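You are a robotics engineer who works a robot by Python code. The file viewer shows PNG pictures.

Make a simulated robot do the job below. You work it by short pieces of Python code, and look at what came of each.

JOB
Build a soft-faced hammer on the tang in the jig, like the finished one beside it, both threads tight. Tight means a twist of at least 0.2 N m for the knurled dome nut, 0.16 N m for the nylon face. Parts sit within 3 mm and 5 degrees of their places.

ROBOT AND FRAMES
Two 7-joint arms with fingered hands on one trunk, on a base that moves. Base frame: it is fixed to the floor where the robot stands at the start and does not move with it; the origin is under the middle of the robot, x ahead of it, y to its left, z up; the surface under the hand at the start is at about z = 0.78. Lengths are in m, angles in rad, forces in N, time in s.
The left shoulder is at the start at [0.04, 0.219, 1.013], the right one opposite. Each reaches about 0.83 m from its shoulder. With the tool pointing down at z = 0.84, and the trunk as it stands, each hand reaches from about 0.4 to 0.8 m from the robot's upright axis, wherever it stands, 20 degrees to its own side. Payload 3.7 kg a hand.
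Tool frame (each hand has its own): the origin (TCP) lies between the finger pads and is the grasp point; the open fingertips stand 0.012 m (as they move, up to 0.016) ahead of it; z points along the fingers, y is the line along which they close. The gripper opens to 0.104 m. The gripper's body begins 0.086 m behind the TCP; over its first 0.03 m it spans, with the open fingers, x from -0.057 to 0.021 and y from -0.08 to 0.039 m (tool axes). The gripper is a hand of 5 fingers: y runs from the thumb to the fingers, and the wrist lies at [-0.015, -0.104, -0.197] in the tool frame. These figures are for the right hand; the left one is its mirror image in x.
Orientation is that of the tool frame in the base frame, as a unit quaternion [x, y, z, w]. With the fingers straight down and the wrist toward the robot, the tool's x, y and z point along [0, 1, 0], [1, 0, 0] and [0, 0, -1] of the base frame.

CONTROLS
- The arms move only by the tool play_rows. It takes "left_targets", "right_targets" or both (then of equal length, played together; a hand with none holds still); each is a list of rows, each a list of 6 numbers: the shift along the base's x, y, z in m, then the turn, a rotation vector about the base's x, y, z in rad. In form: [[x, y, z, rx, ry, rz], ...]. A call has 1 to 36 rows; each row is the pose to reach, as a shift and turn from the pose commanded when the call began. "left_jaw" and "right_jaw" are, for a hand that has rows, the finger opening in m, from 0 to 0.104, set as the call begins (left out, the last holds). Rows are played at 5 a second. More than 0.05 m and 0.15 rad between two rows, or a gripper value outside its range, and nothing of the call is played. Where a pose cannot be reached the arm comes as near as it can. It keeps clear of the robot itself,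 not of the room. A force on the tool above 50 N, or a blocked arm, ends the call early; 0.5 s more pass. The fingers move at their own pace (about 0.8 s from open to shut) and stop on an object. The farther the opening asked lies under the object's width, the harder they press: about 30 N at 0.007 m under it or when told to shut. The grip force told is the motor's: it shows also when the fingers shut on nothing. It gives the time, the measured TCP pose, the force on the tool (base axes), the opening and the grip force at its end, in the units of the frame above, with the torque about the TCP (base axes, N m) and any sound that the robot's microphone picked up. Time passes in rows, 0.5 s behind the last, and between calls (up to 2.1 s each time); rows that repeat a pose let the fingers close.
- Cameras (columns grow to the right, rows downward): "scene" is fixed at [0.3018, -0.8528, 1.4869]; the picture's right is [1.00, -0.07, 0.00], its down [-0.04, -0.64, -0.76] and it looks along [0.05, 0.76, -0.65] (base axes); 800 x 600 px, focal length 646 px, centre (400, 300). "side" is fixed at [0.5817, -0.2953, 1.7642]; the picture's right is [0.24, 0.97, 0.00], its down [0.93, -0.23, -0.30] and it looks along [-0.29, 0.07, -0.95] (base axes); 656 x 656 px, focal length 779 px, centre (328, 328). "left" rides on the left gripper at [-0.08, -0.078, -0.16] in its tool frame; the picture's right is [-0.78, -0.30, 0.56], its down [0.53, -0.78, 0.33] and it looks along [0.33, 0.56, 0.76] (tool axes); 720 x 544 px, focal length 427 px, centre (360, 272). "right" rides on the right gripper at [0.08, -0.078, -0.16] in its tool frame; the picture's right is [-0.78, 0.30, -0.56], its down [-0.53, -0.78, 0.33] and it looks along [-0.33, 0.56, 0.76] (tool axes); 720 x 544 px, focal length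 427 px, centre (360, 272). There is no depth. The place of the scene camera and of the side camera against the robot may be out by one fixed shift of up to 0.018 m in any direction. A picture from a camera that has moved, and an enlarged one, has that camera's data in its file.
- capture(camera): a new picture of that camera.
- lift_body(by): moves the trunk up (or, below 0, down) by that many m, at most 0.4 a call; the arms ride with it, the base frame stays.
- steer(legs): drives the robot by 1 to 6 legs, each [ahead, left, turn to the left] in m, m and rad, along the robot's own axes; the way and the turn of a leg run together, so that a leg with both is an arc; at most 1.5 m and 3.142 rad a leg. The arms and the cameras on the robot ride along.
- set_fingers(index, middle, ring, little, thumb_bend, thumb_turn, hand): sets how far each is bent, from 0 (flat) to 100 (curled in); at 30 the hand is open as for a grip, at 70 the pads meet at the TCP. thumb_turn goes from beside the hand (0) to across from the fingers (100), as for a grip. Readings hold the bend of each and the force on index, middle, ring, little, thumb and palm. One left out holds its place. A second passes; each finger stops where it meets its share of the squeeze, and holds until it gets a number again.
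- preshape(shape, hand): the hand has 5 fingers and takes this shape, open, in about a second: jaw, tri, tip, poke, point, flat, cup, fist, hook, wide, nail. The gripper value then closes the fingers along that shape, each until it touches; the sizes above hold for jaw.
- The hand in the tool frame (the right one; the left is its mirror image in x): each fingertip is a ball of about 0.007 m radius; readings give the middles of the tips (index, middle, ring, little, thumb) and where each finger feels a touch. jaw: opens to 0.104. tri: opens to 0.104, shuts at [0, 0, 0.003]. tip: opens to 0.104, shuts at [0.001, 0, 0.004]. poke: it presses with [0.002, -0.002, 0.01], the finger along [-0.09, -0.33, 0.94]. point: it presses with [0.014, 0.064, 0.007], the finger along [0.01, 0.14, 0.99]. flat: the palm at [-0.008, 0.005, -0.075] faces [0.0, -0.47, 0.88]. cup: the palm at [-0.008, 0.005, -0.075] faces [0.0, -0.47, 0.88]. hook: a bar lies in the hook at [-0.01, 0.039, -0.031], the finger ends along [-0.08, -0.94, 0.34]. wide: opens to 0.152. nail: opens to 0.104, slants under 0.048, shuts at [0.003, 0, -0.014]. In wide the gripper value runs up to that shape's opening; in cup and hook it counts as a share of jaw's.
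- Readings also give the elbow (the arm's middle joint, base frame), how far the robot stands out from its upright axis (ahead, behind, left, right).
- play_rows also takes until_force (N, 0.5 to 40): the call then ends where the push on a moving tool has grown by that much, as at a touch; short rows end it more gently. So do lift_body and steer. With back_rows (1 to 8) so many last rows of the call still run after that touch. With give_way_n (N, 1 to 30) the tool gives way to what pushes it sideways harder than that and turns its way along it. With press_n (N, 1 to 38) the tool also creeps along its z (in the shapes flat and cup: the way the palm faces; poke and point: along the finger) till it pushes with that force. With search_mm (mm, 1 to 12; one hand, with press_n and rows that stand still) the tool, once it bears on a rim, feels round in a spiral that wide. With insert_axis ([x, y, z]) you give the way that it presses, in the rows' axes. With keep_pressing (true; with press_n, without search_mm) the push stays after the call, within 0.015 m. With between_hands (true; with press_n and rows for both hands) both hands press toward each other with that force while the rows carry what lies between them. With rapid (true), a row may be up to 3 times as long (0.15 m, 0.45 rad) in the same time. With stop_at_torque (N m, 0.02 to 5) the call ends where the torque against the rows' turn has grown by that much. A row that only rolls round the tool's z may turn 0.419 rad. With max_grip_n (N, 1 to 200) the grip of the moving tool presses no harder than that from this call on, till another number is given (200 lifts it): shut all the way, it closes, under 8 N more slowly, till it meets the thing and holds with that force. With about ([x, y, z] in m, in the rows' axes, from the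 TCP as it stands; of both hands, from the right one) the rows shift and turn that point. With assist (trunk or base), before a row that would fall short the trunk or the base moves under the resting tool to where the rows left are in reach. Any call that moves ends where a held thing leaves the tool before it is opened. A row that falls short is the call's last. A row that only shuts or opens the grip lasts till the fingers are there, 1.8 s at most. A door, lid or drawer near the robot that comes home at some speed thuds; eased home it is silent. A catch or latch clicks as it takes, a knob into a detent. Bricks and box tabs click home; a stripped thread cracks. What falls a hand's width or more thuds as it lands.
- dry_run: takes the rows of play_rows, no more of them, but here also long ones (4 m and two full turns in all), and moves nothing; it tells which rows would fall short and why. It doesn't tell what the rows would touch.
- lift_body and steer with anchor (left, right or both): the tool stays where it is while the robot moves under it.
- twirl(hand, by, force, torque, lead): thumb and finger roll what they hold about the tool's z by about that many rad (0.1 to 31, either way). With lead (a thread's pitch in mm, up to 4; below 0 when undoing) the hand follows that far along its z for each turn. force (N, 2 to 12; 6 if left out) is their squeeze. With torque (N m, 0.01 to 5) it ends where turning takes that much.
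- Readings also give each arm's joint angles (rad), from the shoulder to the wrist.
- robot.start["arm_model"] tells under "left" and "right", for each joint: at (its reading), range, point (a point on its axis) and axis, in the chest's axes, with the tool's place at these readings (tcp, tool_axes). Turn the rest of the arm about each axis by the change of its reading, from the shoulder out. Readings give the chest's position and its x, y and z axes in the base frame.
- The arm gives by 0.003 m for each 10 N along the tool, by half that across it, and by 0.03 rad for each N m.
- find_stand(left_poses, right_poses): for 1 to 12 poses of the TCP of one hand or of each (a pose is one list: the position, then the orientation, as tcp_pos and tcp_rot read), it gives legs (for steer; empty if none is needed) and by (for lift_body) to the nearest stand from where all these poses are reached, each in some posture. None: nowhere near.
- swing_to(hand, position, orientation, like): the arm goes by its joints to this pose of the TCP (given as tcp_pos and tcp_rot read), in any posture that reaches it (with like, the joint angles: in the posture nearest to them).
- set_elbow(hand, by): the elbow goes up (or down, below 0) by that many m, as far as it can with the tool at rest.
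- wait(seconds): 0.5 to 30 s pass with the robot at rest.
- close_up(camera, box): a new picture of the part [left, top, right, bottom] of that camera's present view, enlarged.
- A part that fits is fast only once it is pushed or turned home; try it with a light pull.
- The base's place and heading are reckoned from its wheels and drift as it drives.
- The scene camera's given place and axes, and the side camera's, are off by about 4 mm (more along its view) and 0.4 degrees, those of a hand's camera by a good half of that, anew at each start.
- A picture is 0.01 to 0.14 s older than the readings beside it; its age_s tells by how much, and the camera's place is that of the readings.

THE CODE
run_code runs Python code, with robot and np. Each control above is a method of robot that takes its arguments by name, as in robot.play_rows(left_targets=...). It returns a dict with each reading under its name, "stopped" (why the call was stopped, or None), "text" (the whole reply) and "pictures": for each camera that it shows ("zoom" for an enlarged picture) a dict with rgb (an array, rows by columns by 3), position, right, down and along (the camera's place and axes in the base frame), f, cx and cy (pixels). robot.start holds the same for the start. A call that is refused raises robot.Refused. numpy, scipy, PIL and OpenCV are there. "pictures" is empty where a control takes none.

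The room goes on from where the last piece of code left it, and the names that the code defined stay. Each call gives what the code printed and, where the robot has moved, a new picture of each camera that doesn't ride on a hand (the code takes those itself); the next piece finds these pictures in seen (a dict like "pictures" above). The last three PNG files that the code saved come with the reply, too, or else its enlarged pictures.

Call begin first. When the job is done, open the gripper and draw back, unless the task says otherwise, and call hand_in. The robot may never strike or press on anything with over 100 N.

Request:
begin()

```text
The code runs in /workdir/runs/start0.
clock: 0.0
left_tcp_pos: [0.4653, -0.0624, 1.1865]
left_tcp_rot: [0.707, 0.707, 0.0, -0.001]
left_contact_force: [0.1, 0.9, 0.7]
left_ft_torque: [-0.01, 0.01, 0.04]
left_finger_gap: 0.1036
left_grip_force: 0.1
left_shape: jaw
left_bend: [30.0, 30.0, 30.0, 30.0, 30.0, 97.0]
left_finger forces: [0.0, 0.0, 0.1, 0.1, 0.0, 0.0]
left_fingertips: [[-0.0061, 0.0583, 0.0032], [0.0104, 0.058, 0.0044], [0.0284, 0.0594, 0.0], [0.0433, 0.0565, -0.0195], [0.0, -0.0594, 0.0016]]
left_joint angles: [2.18, -0.089, -1.066, 0.979, 1.239, -1.963, 0.993]
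left_elbow: [0.2924, 0.1729, 1.2022]
right_tcp_pos: [0.316, -0.3777, 1.1622]
right_tcp_rot: [0.707, 0.707, 0.0, 0.0]
right_contact_force: [0.0, 1.3, 0.7]
right_ft_torque: [0.03, 0.01, -0.01]
right_finger_gap: 0.1035
right_grip_force: 0.1
right_shape: jaw
right_bend: [30.0, 30.0, 30.0, 30.0, 30.0, 97.0]
right_finger forces: [0.1, 0.1, 0.1, 0.0, 0.0, 0.0]
right_fingertips: [[0.0067, 0.0578, 0.0027], [-0.0112, 0.0588, 0.0044], [-0.0284, 0.0583, -0.0007], [-0.0426, 0.0577, -0.0199], [0.0001, -0.0587, 0.0017]]
right_joint angles: [0.15, 1.998, 0.784, 1.742, -1.157, 1.735, -2.677]
right_elbow: [0.0327, -0.5046, 1.161]
trunk travel left (down, up): [-0.25, 0.221]
robot x, y, heading: [0.002, 0.0, -0.006]
stands out: [0.542, 0.419, 0.275, 0.578]
chest position: [-0.0007, -0.0026, 1.0133]
chest axes: [[1.0, 0.0, -0.0004], [0.0, 1.0, 0.0022], [0.0004, -0.0022, 1.0]]
at 0 s; pictures: scene, side
```

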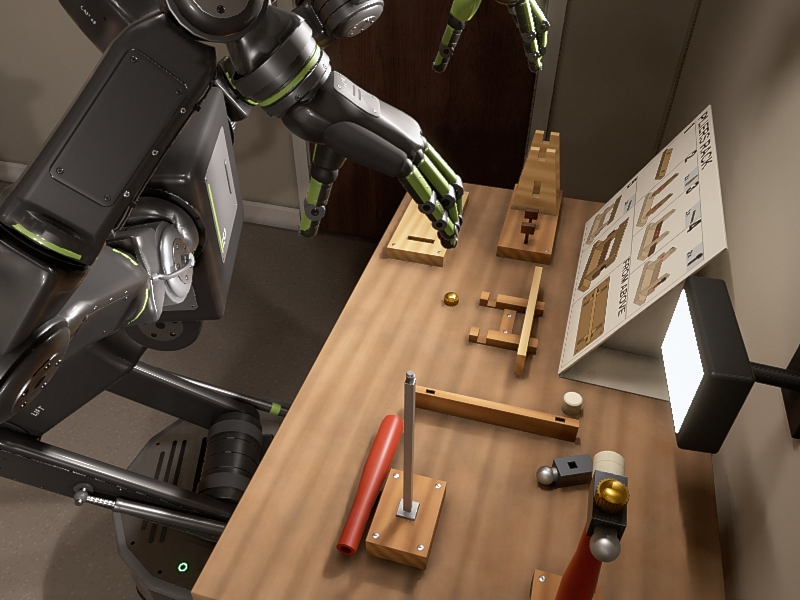

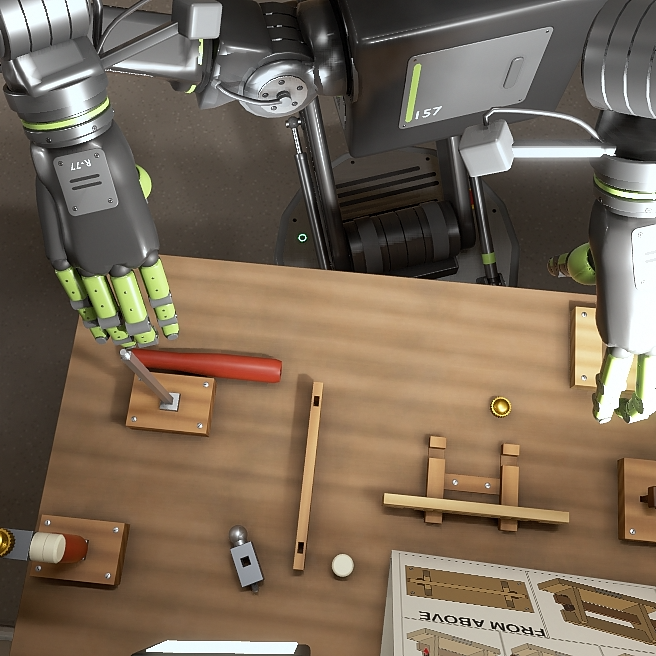

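```python
print(robot.start.keys())
print(robot.start["arm_model"])
print(seen.keys() if 'seen' in globals() else None)
r=robot.close_up(camera="scene",box=[300,340,680,600])
r=robot.close_up(camera="side",box=[0,480,200,630])
r=robot.close_up(camera="side",box=[200,490,380,610])
```

```text
dict_keys(['stopped', 'text', 'clock', 'left_tcp_pos', 'left_tcp_rot', 'left_contact_force', 'left_ft_torque', 'left_finger_gap', 'left_grip_force', 'left_shape', 'left_bend', 'left_finger forces', 'left_fingertips', 'left_joint angles', 'left_elbow', 'right_tcp_pos', 'right_tcp_rot', 'right_contact_force', 'right_ft_torque', 'right_finger_gap', 'right_grip_force', 'right_shape', 'right_bend', 'right_finger forces', 'right_fingertips', 'right_joint angles', 'right_elbow', 'trunk travel left (down, up)', 'robot x, y, heading', 'stands out', 'chest position', 'chest axes', 'pictures', 'arm_model'])
{'left': {'at': [2.17939, -0.08884, -1.06692, 0.97896, 1.23883, -1.96315, 0.99379], 'range': [[-1.15192, 2.96706], [-0.40143, 2.56563], [-2.56563, 2.56563], [0.03491, 2.51327], [-2.86234, 2.86234], [-2.00713, 2.00713], [-3.00197, 3.00197]], 'point': [[0.0396, 0.1529, 0.0003], [0.0396, 0.2214, 0.0001], [0.1173, 0.2131, 0.0544], [0.2919, 0.1762, 0.188], [0.3255, 0.1122, 0.2508], [0.3601, -0.0416, 0.3725], [0.3932, -0.0417, 0.3286]], 'axis': [[0.0, -1.0, 0.0022], [-0.5721, 0.0018, 0.8202], [-0.817, 0.0874, -0.57], [0.4659, -0.4825, -0.7417], [-0.1737, 0.772, -0.6114], [-0.6685, -0.5483, -0.5025], [-0.6018, 0.0017, 0.7987]], 'slides': [False, False, False, False, False, False, False], 'tcp': [0.4646, -0.0571, 0.1753], 'tool_axes': [[-0.0016, 1.0, -0.0034], [1.0, 0.0016, -0.0001], [0.0, -0.0034, -1.0]]}, 'right': {'at': [0.14992, 1.9977, 0.78365, 1.74114, -1.15698, 1.73503, -2.67803], 'range': [[-1.15192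, 2.96706], [-0.40143, 2.56563], [-2.56563, 2.56563], [0.03491, 2.51327], [-2.86234, 2.86234], [-2.00713, 2.00713], [-3.00197, 3.00197]], 'point': [[0.0396, -0.1484, 0.0009], [0.0396, -0.2169, 0.0011], [0.0337, -0.3034, 0.0402], [0.032, -0.4995, 0.1464], [0.0896, -0.4748, 0.2189], [0.2102, -0.3864, 0.3503], [0.2433, -0.3866, 0.3064]], 'axis': [[0.0, -1.0, 0.0022], [-0.9887, -0.0003, -0.1497], [-0.062, -0.9093, 0.4114], [-0.7945, 0.2945, 0.5312], [0.6059, 0.4438, 0.6603], [-0.3572, 0.8934, -0.2726], [0.6022, -0.0029, -0.7984]], 'slides': [False, False, False, False, False, False, False], 'tcp': [0.3147, -0.3722, 0.1531], 'tool_axes': [[-0.0002, 1.0, -0.0037], [1.0, 0.0002, 0.0004], [0.0004, -0.0037, -1.0]]}}
dict_keys(['scene', 'side'])
at 0 s; pictures: 002_zoom.png, 003_zoom.png, 004_zoom.png
```

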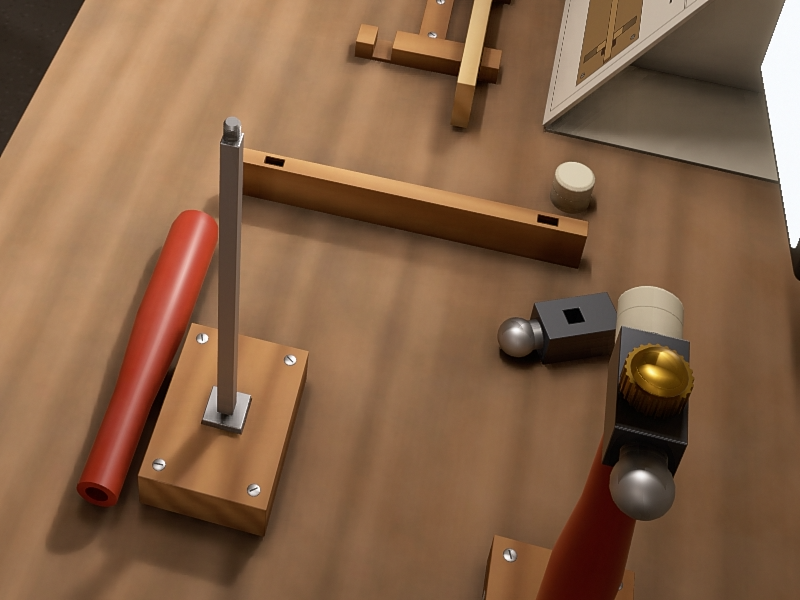

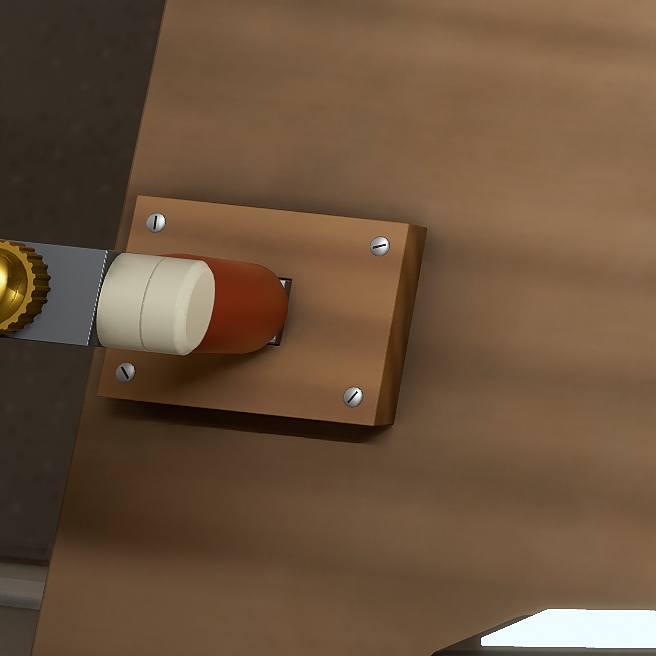

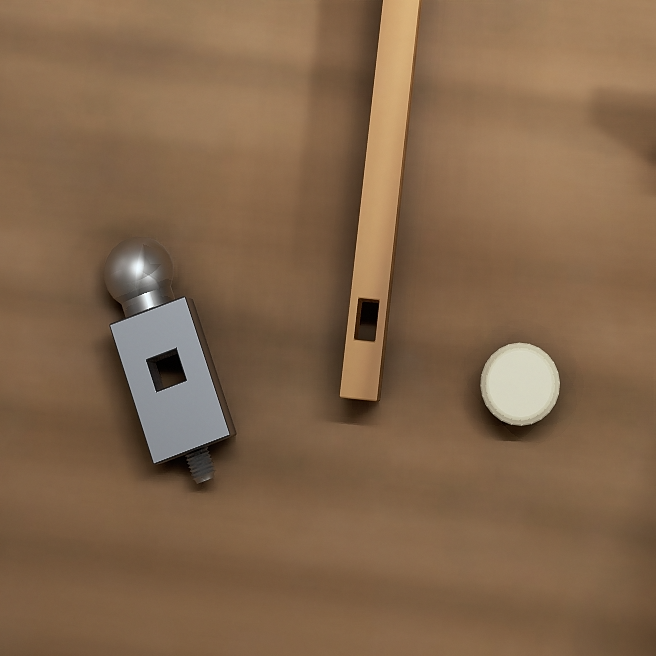

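```python
r=robot.close_up(camera="side",box=[100,320,300,450])
r=robot.close_up(camera="scene",box=[520,430,680,600])
r=robot.close_up(camera="scene",box=[360,350,460,430])
for k,v in seen.items(): print(k,{a:b for a,b in v.items() if a!='rgb'})
```

```text
scene {'position': array([ 0.3018, -0.8528,  1.4869]), 'right': array([ 0.9977, -0.0674,  0.    ]), 'down': array([-0.0435, -0.6444, -0.7635]), 'along': array([ 0.0514,  0.7617, -0.6458]), 'f': 645.8, 'cx': 400.0, 'cy': 300.0, 'age_s': 0.053}
side {'position': array([ 0.5817, -0.2953,  1.7642]), 'right': array([0.2429, 0.97  , 0.    ]), 'down': array([ 0.926 , -0.2319, -0.2978]), 'along': array([-0.2889,  0.0724, -0.9546]), 'f': 779.2, 'cx': 328.0, 'cy': 328.0, 'age_s': 0.052}
at 0 s; pictures: 005_zoom.png, 006_zoom.png, 007_zoom.png
```

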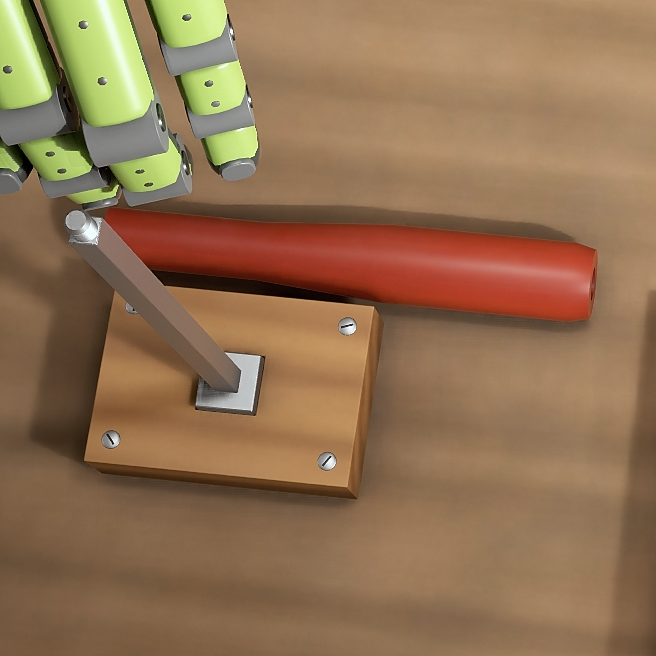

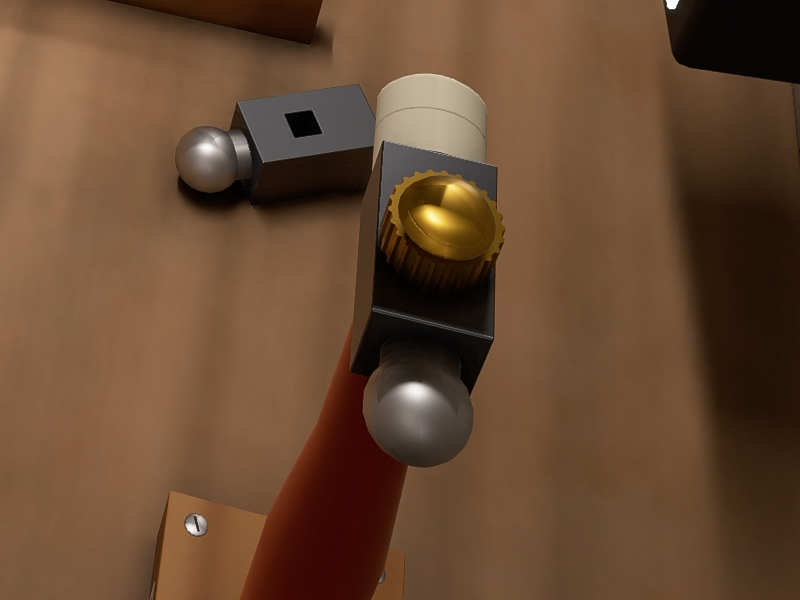

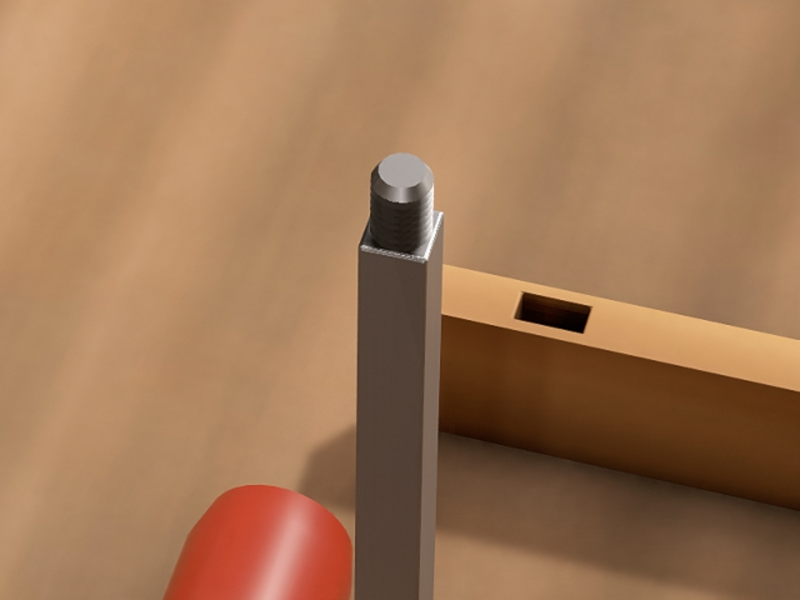

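```python
from PIL import Image
def save(p,name):
    Image.fromarray(np.asarray(p['rgb']).astype(np.uint8)).save(name)
rr=robot.capture(camera="right"); print(rr.keys(), rr['pictures'].keys())
pr=rr['pictures']['right']; save(pr,'r.png')
pl=robot.capture(camera="left")['pictures']['left']; save(pl,'l.png')
print({a:b for a,b in pr.items() if a!='rgb'})
```

```text
dict_keys(['stopped', 'text', 'taken', 'pictures']) dict_keys(['right'])
{'position': array([ 0.2374, -0.297 ,  1.3211]), 'right': array([ 0.2962, -0.7773,  0.555 ]), 'down': array([-0.7766, -0.5343, -0.3338]), 'along': array([ 0.556 , -0.3322, -0.7619]), 'f': 427.1, 'cx': 360.0, 'cy': 272.0, 'age_s': 0.027}
at 0 s; pictures: r.png, l.png
```

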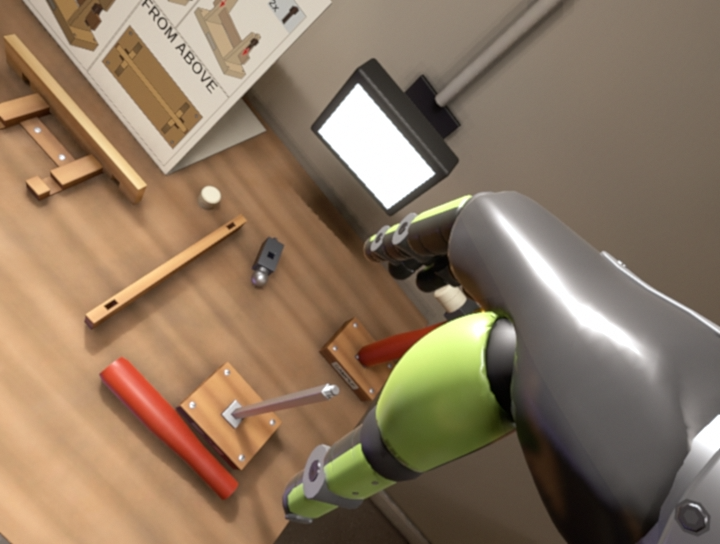

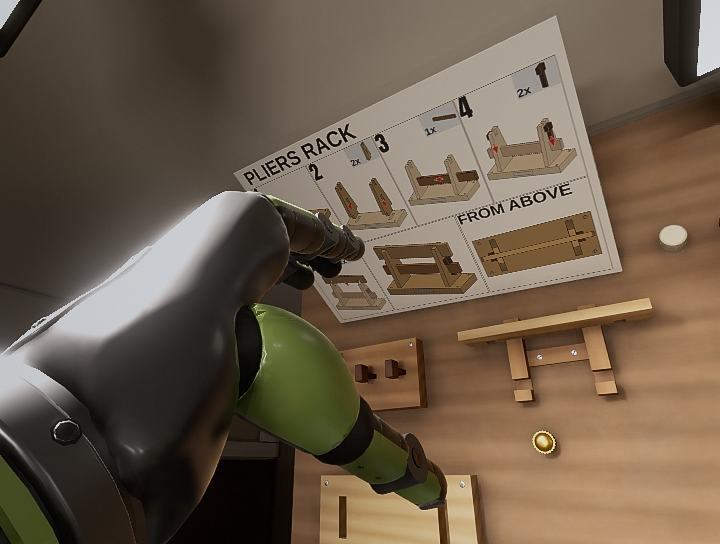

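```python
r=robot.close_up(camera="scene",box=[320,520,380,565])
r=robot.close_up(camera="side",box=[250,340,310,400])
r=robot.close_up(camera="right",box=[300,290,460,410])
print({a:b for a,b in r['pictures']['zoom'].items() if a!='rgb'})
```

```text
{'position': array([ 0.2374, -0.297 ,  1.3211]), 'right': array([ 0.2962, -0.7773,  0.555 ]), 'down': array([-0.7766, -0.5343, -0.3338]), 'along': array([ 0.556 , -0.3322, -0.7619]), 'f': 1921.8, 'cx': 270.0, 'cy': -79.0, 'age_s': 0.027}
at 0 s; pictures: 010_zoom.png, 011_zoom.png, 012_zoom.png
```

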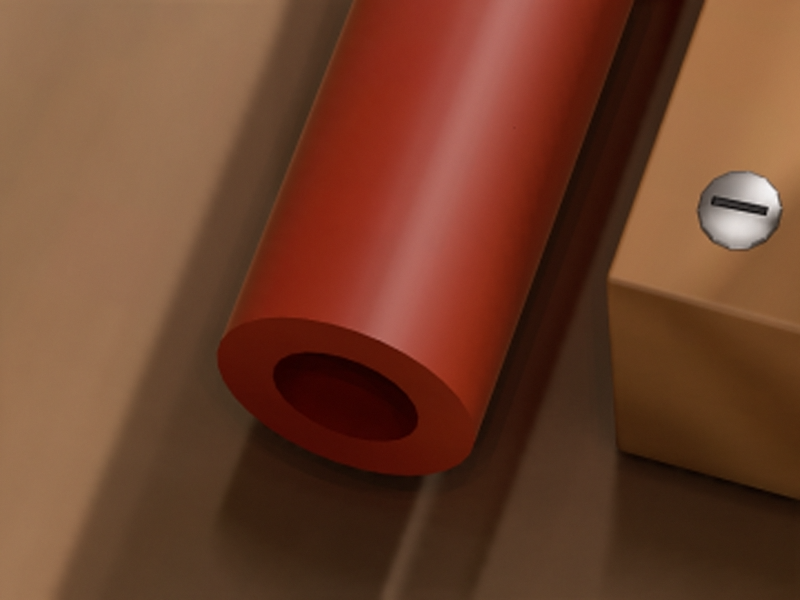

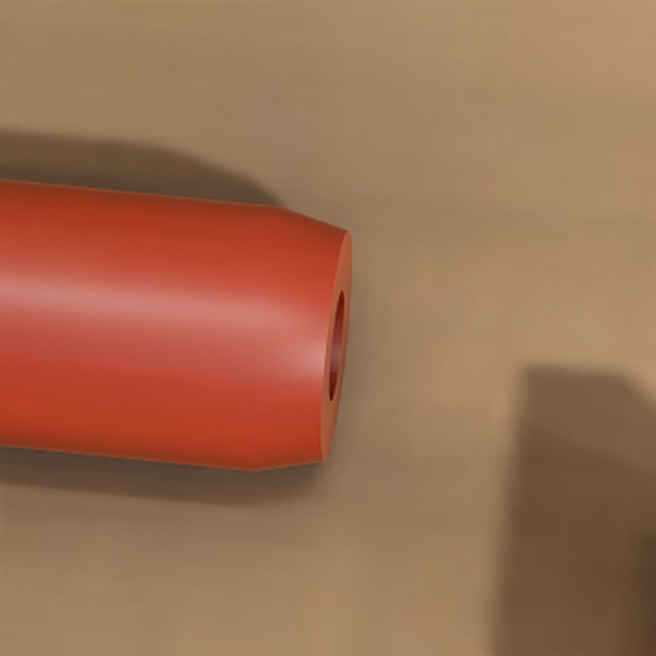

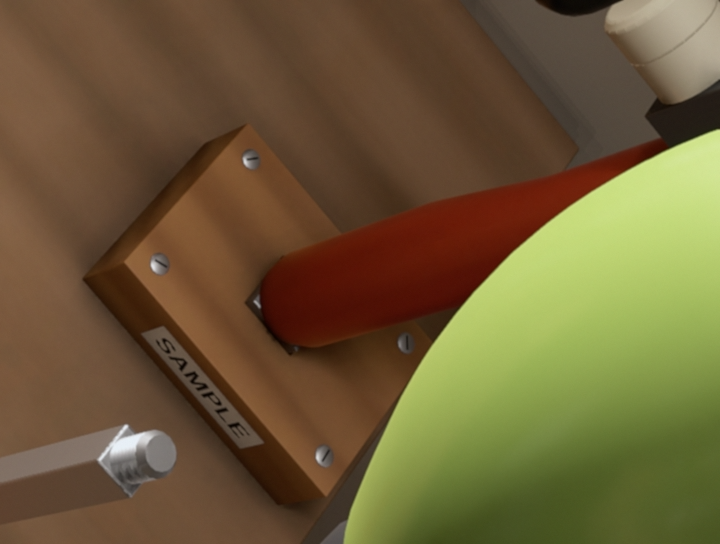

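```python
r=robot.close_up(camera="scene",box=[420,275,484,323])
r=robot.close_up(camera="scene",box=[540,380,604,428])
r=robot.close_up(camera="right",box=[170,170,330,300])
```

```text
at 0 s; pictures: 013_zoom.png, 014_zoom.png, 015_zoom.png
```

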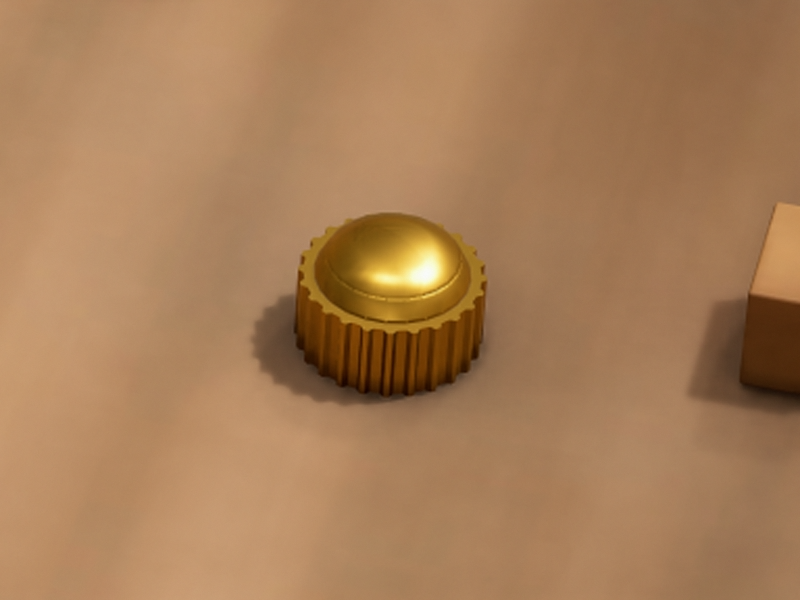

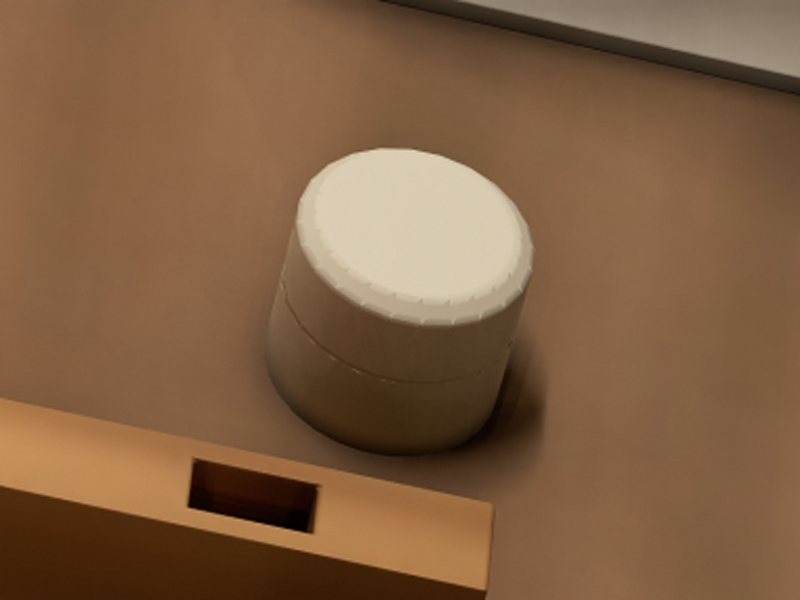

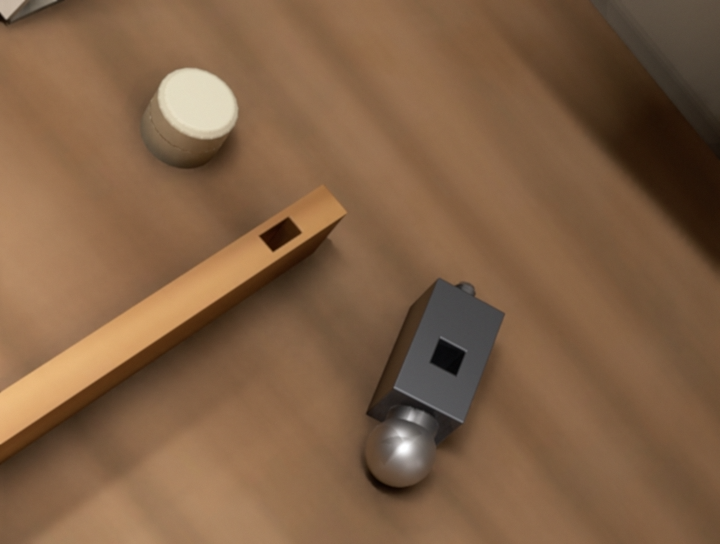

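```python
from scipy.spatial.transform import Rotation as R
np.set_printoptions(precision=4,suppress=True,linewidth=160)
P={}
def zoom(name,cam,box):
    p=robot.close_up(camera=cam,box=[float(b) for b in box])['pictures']['zoom']; P[name]=p; return p
def cap(name,cam,sv=True):
    p=robot.capture(camera=cam)['pictures'][cam]; P[name]=p
    if sv: save(p,name+'.png')
    return p
def ray(p,u,v):
    if isinstance(p,str): p=P[p]
    d=np.array(p['along'])+np.array(p['right'])*(u-p['cx'])/p['f']+np.array(p['down'])*(v-p['cy'])/p['f']
    return np.array(p['position']),d/np.linalg.norm(d)
def proj(p,X):
    if isinstance(p,str): p=P[p]
    d=np.array(X)-p['position']; z=d@p['along']
    return np.array([p['cx']+p['f']*(d@p['right'])/z,p['cy']+p['f']*(d@p['down'])/z])
def tri(*obs):
    A=np.zeros((3,3));b=np.zeros(3);rs=[]
    for p,u,v in obs:
        o,d=ray(p,u,v);M=np.eye(3)-np.outer(d,d);A+=M;b+=M@o;rs.append((o,d,M))
    X=np.linalg.solve(A,b)
    return X,np.array([np.linalg.norm(M@(X-o)) for o,d,M in rs])
def onz(p,u,v,z):
    o,d=ray(p,u,v);return o+d*(z-o[2])/d[2]
P['scene0']=seen['scene'];P['side0']=seen['side'];P['r0']=pr;P['l0']=pl
def zb(box,W,H,u,v):
    l,t,r_,b=box; s=max((r_-l)/W,(b-t)/H); cx=(l+r_)/2; cy=(t+b)/2
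    return cx+(u-W/2)*s, cy+(v-H/2)*s
def sc(box,u,v): return ('scene0',)+zb(box,800,600,u,v)
def sd(box,u,v): return ('side0',)+zb(box,656,656,u,v)
def rc(box,u,v): return ('r0',)+zb(box,720,544,u,v)
B1=[300,340,680,600];B5=[100,320,300,450];B7=[360,350,460,430];B12=[300,290,460,410];B4=[200,490,380,610];B15=[170,170,330,300];B6=[520,430,680,600];B3=[0,480,200,630]
print('tang top',tri(sc(B7,403,170),sd(B5,77,220),rc(B12,158,454)))
print('tang top',tri(sc(B7,403,170),sd(B5,77,220)))
print('head hole',tri(sc(B6,303,123),sd(B4,167,370),rc(B15,448,356)))
print('head hole',tri(sc(B6,303,123),sd(B4,167,370)))
print('ball',tri(sc(B6,207,159),sd(B4,139,272),rc(B15,400,452)))
print('face top',tri(sc([540,380,604,428],415,230),sd(B4,520,384),rc(B15,198,102),('l0',674,236)))
print('nut',tri(sc([420,275,484,323],392,270),('side0',500,406),('l0',543,442)))
for a,b in [((202,338),(347,326)),((290,360),(326,461)),((254,490),(111,439))]:
    print('screw',tri(sc(B1,*a),sd(B5,*b)))
print('handle thick end',tri(sd([250,340,310,400],337,346),('r0',110,366)))
print('handle thin end',onz(*sc([320,520,380,565],345,396),0.79))
print('sample nut',tri(sc(B6,441,215),('side0',0,543)))
```

```text
tang top (array([ 0.3394, -0.4354,  1.0424]), array([0.0006, 0.0017, 0.0015]))
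tang top (array([ 0.3397, -0.4367,  1.0444]), array([0., 0.]))
head hole (array([ 0.5484, -0.3859,  0.8094]), array([0.0007, 0.0007, 0.0006]))
head hole (array([ 0.5483, -0.3864,  0.8102]), array([0.0005, 0.0005]))
ball (array([ 0.5154, -0.3894,  0.7963]), array([0.0004, 0.0006, 0.0006]))
face top (array([ 0.5798, -0.2764,  0.8057]), array([0.0011, 0.0005, 0.0002, 0.001 ]))
nut (array([ 0.4432, -0.0383,  0.7996]), array([0.0012, 0.0015, 0.0023]))
screw (array([ 0.3255, -0.3922,  0.7928]), array([0.0026, 0.0026]))
screw (array([ 0.3755, -0.4105,  0.7931]), array([0.0025, 0.0025]))
screw (array([ 0.3473, -0.4886,  0.7945]), array([0.0025, 0.0025]))
handle thick end (array([ 0.3322, -0.2946,  0.8015]), array([0., 0.]))
handle thin end [ 0.2655 -0.469   0.79  ]
sample nut (array([ 0.4876, -0.5734,  1.0435]), array([0.0002, 0.0002]))
at 0 s; pictures: none, as the robot has not moved
```

```python
zoom('a1','scene',[330,440,490,560+0]);zoom('a2','side',[110,340,230,460]);zoom('a3','right',[160,350,310,480])
for k in ['a1','a2','a3']: print(P[k]['f'],P[k]['cx'],P[k]['cy'])
print('lamp',tri(('scene0',688,283),('r0',357,78)),tri(('scene0',662,345),('r0',313,127)),tri(('scene0',679,449),('r0',389,213)))
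```

```text
3229.0 350.0 -700.0
4259.5 1191.7 -65.6
1787.1 883.1 -326.4
lamp (array([ 0.6455, -0.3336,  1.0491]), array([0.0038, 0.0038])) (array([ 0.6446, -0.3303,  0.9558]), array([0.0014, 0.0014])) (array([ 0.6131, -0.4686,  0.9471]), array([0.0009, 0.0009]))
at 0 s; pictures: 016_zoom.png, 017_zoom.png, 018_zoom.png
```

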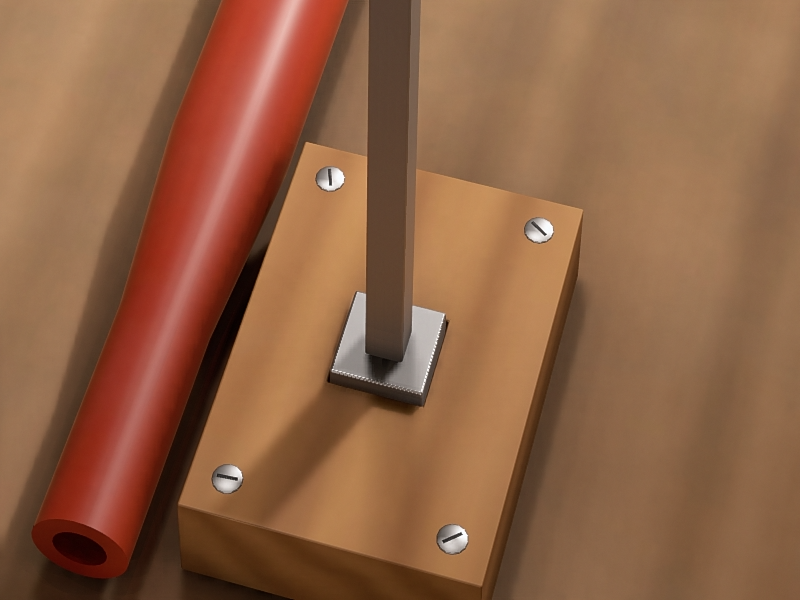

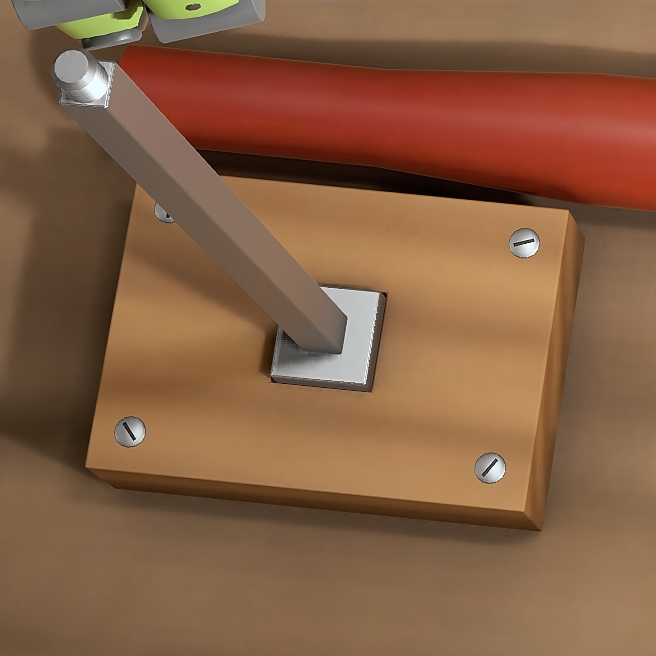

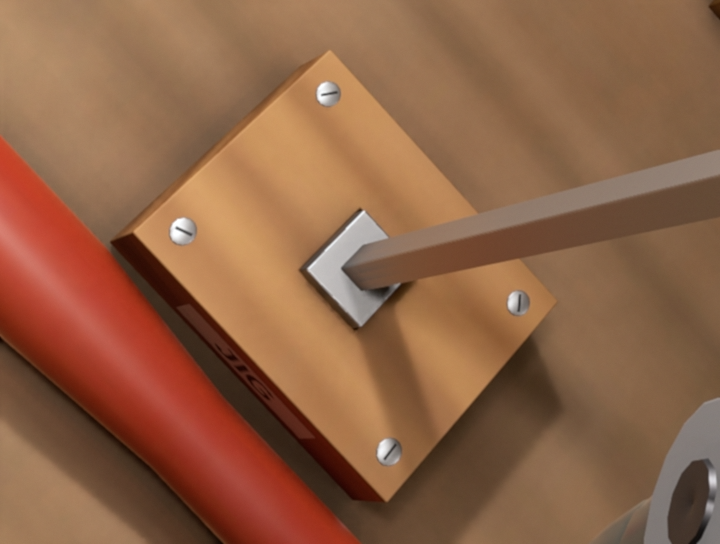

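```python
S=[]
for o in [(('a1',330,179),('a2',524,243),('a3',183,231)),(('a1',539,230),('a2',490,467),('a3',329,94)),(('a1',452,539),('a2',130,431),('a3',518,302)),(('a1',227,479),('a3',389,452))]:
    X,e=tri(*o);S.append(X);print(X,e)
S=np.array(S);print(S.mean(0), np.degrees(np.arctan2(*(S[0]+S[1]-S[2]-S[3])[1::-1])),np.degrees(np.arctan2(*(S[1]+S[2]-S[0]-S[3])[1::-1])))
for o in [(('a1',357,293),('a2',381,292),('a3',305,269)),(('a1',446,313),('a2',366,383),('a3',362,210)),(('a1',332,371),('a3',361,326))]:
    print('plate',tri(*o))
print('jig bottom',tri(('a2',584,235),('a3',111,242)),tri(('a1',181,568),('a3',352,499)))
zoom('b1','scene',[385,355,445,400]);zoom('b2','side',[105,335,150,380]);zoom('b3','right',[305,370,355,408])
```

```text
[ 0.3289 -0.3889  0.8127] [0.0009 0.0007 0.0014]
[ 0.3779 -0.4066  0.8126] [0.0005 0.0007 0.0011]
[ 0.3501 -0.4836  0.8115] [0.0008 0.0012 0.0019]
[ 0.3014 -0.4656  0.8106] [0.0014 0.0014]
[ 0.3396 -0.4362  0.8119] 70.2122513673449 -20.095488979208568
plate (array([ 0.333 , -0.4223,  0.8149]), array([0.0007, 0.0009, 0.0015]))
plate (array([ 0.3532, -0.4294,  0.8154]), array([0.0005, 0.0011, 0.0015]))
plate (array([ 0.3264, -0.4425,  0.8146]), array([0.0011, 0.0011]))
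jig bottom (array([ 0.3241, -0.3771,  0.7904]), array([0.0004, 0.0004])) (array([ 0.2902, -0.4707,  0.782 ]), array([0.0017, 0.0017]))
at 0 s; pictures: 019_zoom.png, 020_zoom.png, 021_zoom.png
```

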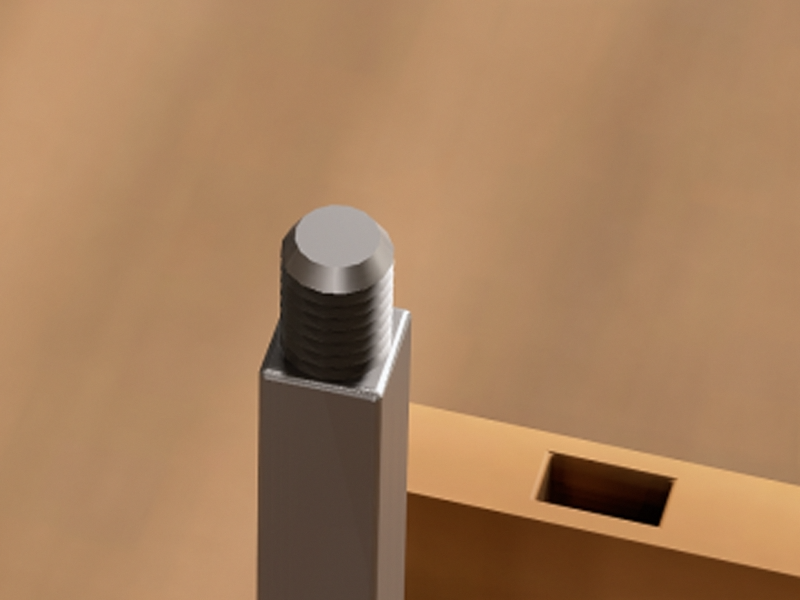

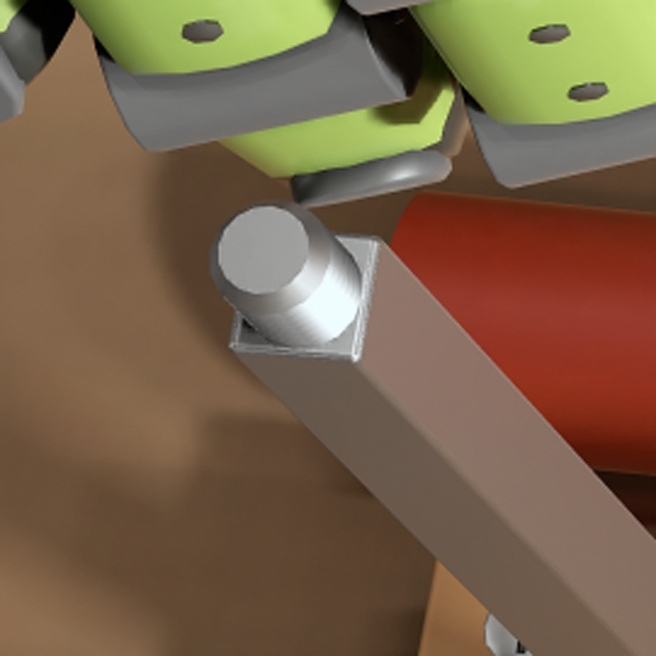

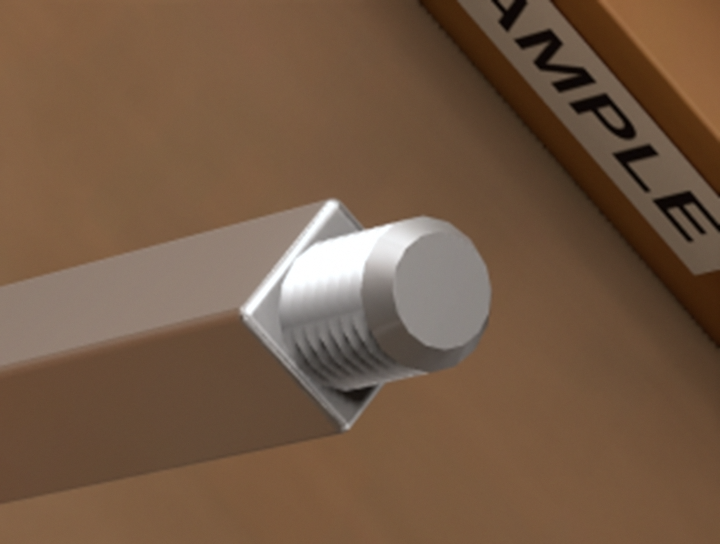

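```python
print(tri(('b1',337,236),('b2',263,249),('b3',442,291)))
for o in [(('b1',262,371),('b3',346,429)),(('b1',409,311),('b2',357,360),('b3',334,200)),(('b1',378,399),('b2',231,348)),(('b2',381,238),('b3',242,316))]: print('sh',tri(*o))
AM=robot.start['arm_model']
def fk(hand,q):
    m=AM[hand]; Rm=np.eye(3); t=np.zeros(3); pts=[]
    for i in range(7):
        a=np.array(m['axis'][i]);a=a/np.linalg.norm(a);p=np.array(m['point'][i])
        pts.append(Rm@p+t)
        Ri=R.from_rotvec(a*(q[i]-m['at'][i])).as_matrix()
        t=Rm@(p-Ri@p)+t; Rm=Rm@Ri
    return Rm@np.array(m['tcp'])+t, Rm@np.array(m['tool_axes']).T, np.array(pts)
from scipy.optimize import least_squares
def ik(hand,pos,Rt,q0=None,n=12,seed=0):
    m=AM[hand];lo,hi=np.array(m['range']).T;mid=(lo+hi)/2;rg=np.random.default_rng(seed);out=[]
    for k in range(n if q0 is None else 1):
        qi=lo+(hi-lo)*rg.uniform(.1,.9,7) if q0 is None else np.clip(q0,lo+1e-3,hi-1e-3)
        ref=mid if q0 is None else q0
        def f(q):
            p,Rm,_=fk(hand,q)
            return np.r_[(p-pos)*100,R.from_matrix(Rm@Rt.T).as_rotvec()*20,0.05*(q-ref)/(hi-lo)*2]
        s=least_squares(f,qi,bounds=(lo,hi),max_nfev=60)
        if np.linalg.norm(s.fun[:6])<0.05 and not any(np.abs(s.x-o).max()<0.2 for o in out): out.append(s.x)
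    return out
th=np.radians(-20); XT=np.array([np.cos(th),np.sin(th),0]); YT=np.array([-np.sin(th),np.cos(th),0]); ZT=np.array([0,0,1.])
def frame(y,z):
    z=np.array(z,float);z/=np.linalg.norm(z);y=np.array(y,float);y-=z*(y@z);y/=np.linalg.norm(y);return np.c_[np.cross(y,z),y,z]
def quat(M): return R.from_matrix(M).as_quat().tolist()
def dirz(deg): return np.array([np.cos(np.radians(deg)),np.sin(np.radians(deg)),0])
T=np.array([0.3396,-0.4362,0])
tl=np.radians(15)
poses={'hpick':(np.array([0.3134,-0.343,0.80]),frame(XT,-ZT*np.cos(tl)+YT*np.sin(tl))),
'htop':(T+[0,0,1.11],frame(XT,-YT*np.cos(tl)-ZT*np.sin(tl))),
'hbot':(T+[0,0,0.87],frame(XT,-YT*np.cos(tl)-ZT*np.sin(tl))),
'headpick':(np.array([0.548,-0.386,0.797]),frame(dirz(-84),-ZT)),
'headput':(T+[0,0,1.07],frame(XT,-ZT)),
'nutpick':(np.array([0.443,-0.038,0.79]),frame(XT,-ZT)),
'facepick':(np.array([0.58,-0.276,0.795]),frame(dirz(-50),-ZT)),
'faceput':(T+YT*0.045+[0,0,1.02],frame(XT,-YT))}
r=robot.find_stand(left_poses=[list(map(float,p))+quat(M) for p,M in poses.values()]);print(r['text'])
```

```text
(array([ 0.3394, -0.4357,  1.0428]), array([0.0004, 0.0017, 0.0015]))
sh (array([ 0.3343, -0.437 ,  1.0313]), array([0., 0.]))
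sh (array([ 0.3449, -0.4331,  1.032 ]), array([0.0004, 0.0016, 0.0015]))
sh (array([ 0.3421, -0.4424,  1.0336]), array([0.0001, 0.0001]))
sh (array([ 0.3368, -0.4307,  1.0308]), array([0.0014, 0.0014]))
legs: [[0.0, -0.225, 0.0], [0.0, 0.0, -0.262]]
by: 0.0
at 0 s; pictures: scene, side
```

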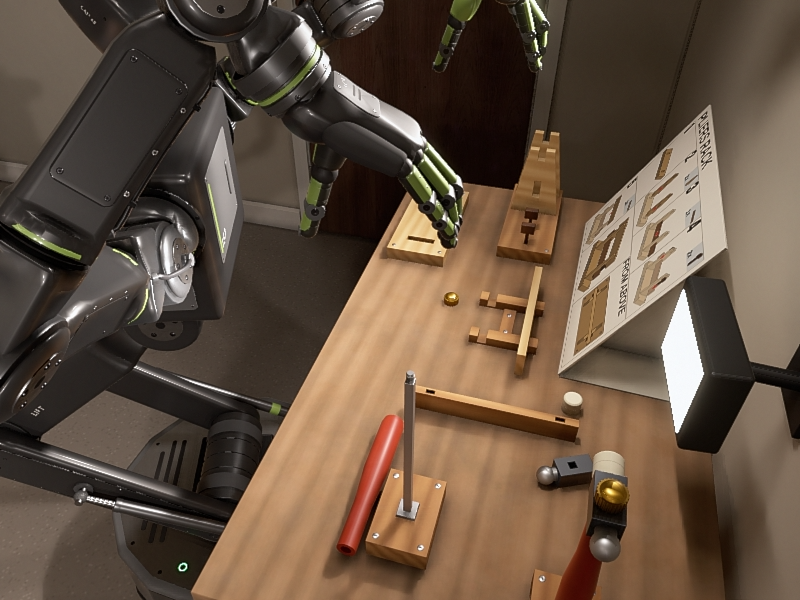

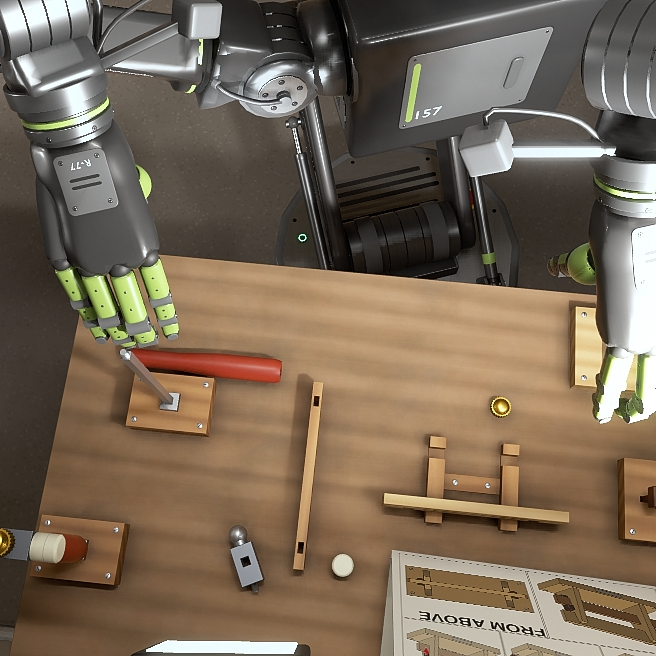

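```python
def evalbase(bx,by,hd,zc,hand='left',poses=poses):
    Rb=R.from_euler('z',hd).as_matrix();c=np.array([bx,by,zc])
    lo,hi=np.array(AM[hand]['range']).T
    for k,(p,M) in poses.items():
        sols=ik(hand,Rb.T@(p-c),Rb.T@M,n=6)
        sols=sorted(sols,key=lambda q:-np.min(np.minimum(q-lo,hi-q)))
        print(k,end=': ')
        for q in sols[:2]:
            _,_,pts=fk(hand,q);print(np.round(q,2),'m%.2f'%np.min(np.minimum(q-lo,hi-q)),'elb',np.round(pts[3],2),end=' | ')
        print()
for b in [(-0.09,-0.25,th,1.013),(-0.09,-0.25,th,1.10)]:
    print(b);evalbase(*b)
```

```text
(-0.09, -0.25, np.float64(-0.3490658503988659), 1.013)
hpick: [ 1.42  0.33 -1.49  2.1   0.82 -1.98  1.51] m0.03 elb [ 0.34  0.3  -0.05] | 
htop: [ 1.8   0.79 -1.38  2.04  1.15 -0.59  2.14] m0.47 elb [0.27 0.43 0.06] | [ 1.53  0.72 -1.04  2.04 -2.    0.8  -1.15] m0.47 elb [ 0.29  0.42 -0.  ] | 
hbot: [ 0.64  0.63 -0.81  2.08 -2.41  0.61 -1.52] m0.44 elb [ 0.21  0.4  -0.21] | [ 0.63  0.63 -0.81  2.08  0.73 -0.61  1.62] m0.44 elb [ 0.21  0.39 -0.21] | 
headpick: [ 1.51  0.34 -1.5   0.82 -1.23  1.07  2.39] m0.61 elb [ 0.34  0.31 -0.02] | [ 1.71  0.3  -2.03  0.82 -0.69  0.9   2.25] m0.54 elb [0.35 0.3  0.03] | 
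headput: [ 2.35  0.19 -1.72  1.5   1.71 -1.46  1.3 ] m0.55 elb [0.27 0.26 0.22] | 
nutpick: [ 0.51  1.52 -0.58  2.12  1.11 -1.01  0.69] m0.40 elb [ 0.07  0.54 -0.01] | [-0.27  1.81  0.03  2.12 -2.    0.74 -2.28] m0.40 elb [0.08 0.53 0.07] | 
facepick: [ 1.98  0.51 -2.46  1.25 -0.82  0.47  2.95] m0.06 elb [0.31 0.37 0.1 ] | [ 1.91 -0.37  2.29  1.25 -1.39 -1.   -1.52] m0.03 elb [0.33 0.12 0.09] | 
faceput: [ 0.92  0.83 -0.81  2.16  0.91 -0.46  1.96] m0.35 elb [ 0.23  0.45 -0.12] | [ 0.85  0.78 -0.71  2.16 -2.18  0.53 -1.28] m0.35 elb [ 0.23  0.43 -0.14] | 
(-0.09, -0.25, np.float64(-0.3490658503988659), 1.1)
hpick: [ 1.46  0.3  -1.84  2.04  0.75 -1.73  1.71] m0.28 elb [ 0.35  0.3  -0.04] | [ 0.22 -0.22 -0.61  2.04 -0.63 -1.84  0.21] m0.17 elb [ 0.12  0.14 -0.3 ] | 
htop: [ 1.18  0.7  -0.93  2.13 -2.22  0.79 -1.21] m0.38 elb [ 0.28  0.41 -0.09] | [ 0.95  0.51 -0.62  2.13 -2.22  1.02 -1.43] m0.38 elb [ 0.28  0.37 -0.15] | 
hbot: [ 0.33  0.47 -0.64  1.93 -2.26  0.54 -2.01] m0.58 elb [ 0.15  0.35 -0.27] | [ 0.55  0.65 -0.95  1.93  0.63 -0.35  1.6 ] m0.58 elb [ 0.19  0.4  -0.22] | 
headpick: [ 1.26  0.27 -1.19  0.72 -1.52  1.07  2.3 ] m0.67 elb [ 0.34  0.29 -0.09] | [ 1.54  0.26 -2.02  0.72 -0.67  0.81  2.14] m0.54 elb [ 0.35  0.29 -0.02] | 
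headput: [ 2.1   0.23 -1.63  1.7   1.44 -1.5   1.47] m0.50 elb [0.31 0.28 0.16] | 
nutpick: [ 0.52  1.46 -0.85  2.05  0.86 -0.82  0.81] m0.47 elb [ 0.08  0.53 -0.04] | [ 0.26  1.42 -0.56  2.05 -2.28  0.86 -2.38] m0.47 elb [ 0.07  0.53 -0.05] | 
facepick: [ 0.91  0.46 -0.63  1.18 -2.24  1.18  2.94] m0.06 elb [ 0.28  0.35 -0.16] | [ 1.7  -0.36  2.24  1.18 -1.21 -0.95 -1.62] m0.04 elb [0.34 0.12 0.03] | 
faceput: [ 1.26  0.97 -1.54  2.11  2.46  0.24  0.43] m0.41 elb [ 0.23  0.47 -0.06] | [ 0.62  0.77 -0.74  2.11 -2.21  0.35 -1.48] m0.41 elb [ 0.19  0.43 -0.18] |
at 0 s; pictures: none, as the robot has not moved
```

```python
L={'r':robot.start}
def upd(r):
    if 'left_tcp_pos' in r: L['r']=r
    return r
def pose(h):
    r=L['r'];return np.array(r[h+'_tcp_pos'],float),R.from_quat(r[h+'_tcp_rot']).as_matrix()
def show(h,r=None):
    r=r or L['r']
    print(h,'t',r.get('clock'),'stop:',r.get('stopped'),'| pos',np.array(r[h+'_tcp_pos']),'rot',r[h+'_tcp_rot'],'F',r[h+'_contact_force'],'Tq',r[h+'_ft_torque'],'gap',r[h+'_finger_gap'],'grip',r[h+'_grip_force'],'ff',r[h+'_finger forces'],'q',r[h+'_joint angles'],'elb',r[h+'_elbow'])
    for k in r:
        if 'sound' in k or 'heard' in k: print('  SOUND',k,r[k])
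def mkrows(dp,rv,step=0.03,astep=0.1,n=None):
    dp=np.array(dp,float);rv=np.array(rv,float)
    n=n or max(1,int(np.ceil(max(np.linalg.norm(dp)/step,np.linalg.norm(rv)/astep))))
    return [list(map(float,np.r_[dp,rv]*(i+1)/n)) for i in range(n)]
def delta(h,p=None,M=None):
    p0,M0=pose(h)
    dp=np.zeros(3) if p is None else np.array(p)-p0
    rv=np.zeros(3) if M is None else R.from_matrix(M@M0.T).as_rotvec()
    return dp,rv
def rel(h,dp=(0,0,0),rv=(0,0,0),step=0.03,astep=0.1,n=None,hold=0,jaw=None,quiet=False,**kw):
    rows=mkrows(dp,rv,step,astep,n);rows+= [rows[-1]]*hold
    assert len(rows)<=36,len(rows)
    a={h+'_targets':rows}
    if jaw is not None: a[h+'_jaw']=float(jaw)
    r=upd(robot.play_rows(**a,**kw))
    if not quiet: show(h,r)
    return r
def go(h,p=None,M=None,**kw):
    dp,rv=delta(h,p,M);return rel(h,dp,rv,**kw)
def dry(h,p=None,M=None,step=0.03,astep=0.1):
    dp,rv=delta(h,p,M);r=robot.dry_run(**{h+'_targets':mkrows(dp,rv,step,astep)});print(r['text']);return r
dry('right',[0.22,-0.56,1.2],frame(dirz(-70),-ZT))
```

```text
every row is in reach
right fingertips at the last pose, as now bent (base frame): [[0.245, -0.611, 1.199], [0.229, -0.618, 1.198], [0.213, -0.623, 1.202], [0.198, -0.627, 1.221], [0.199, -0.503, 1.2]]
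at 0 s; pictures: scene, side
```

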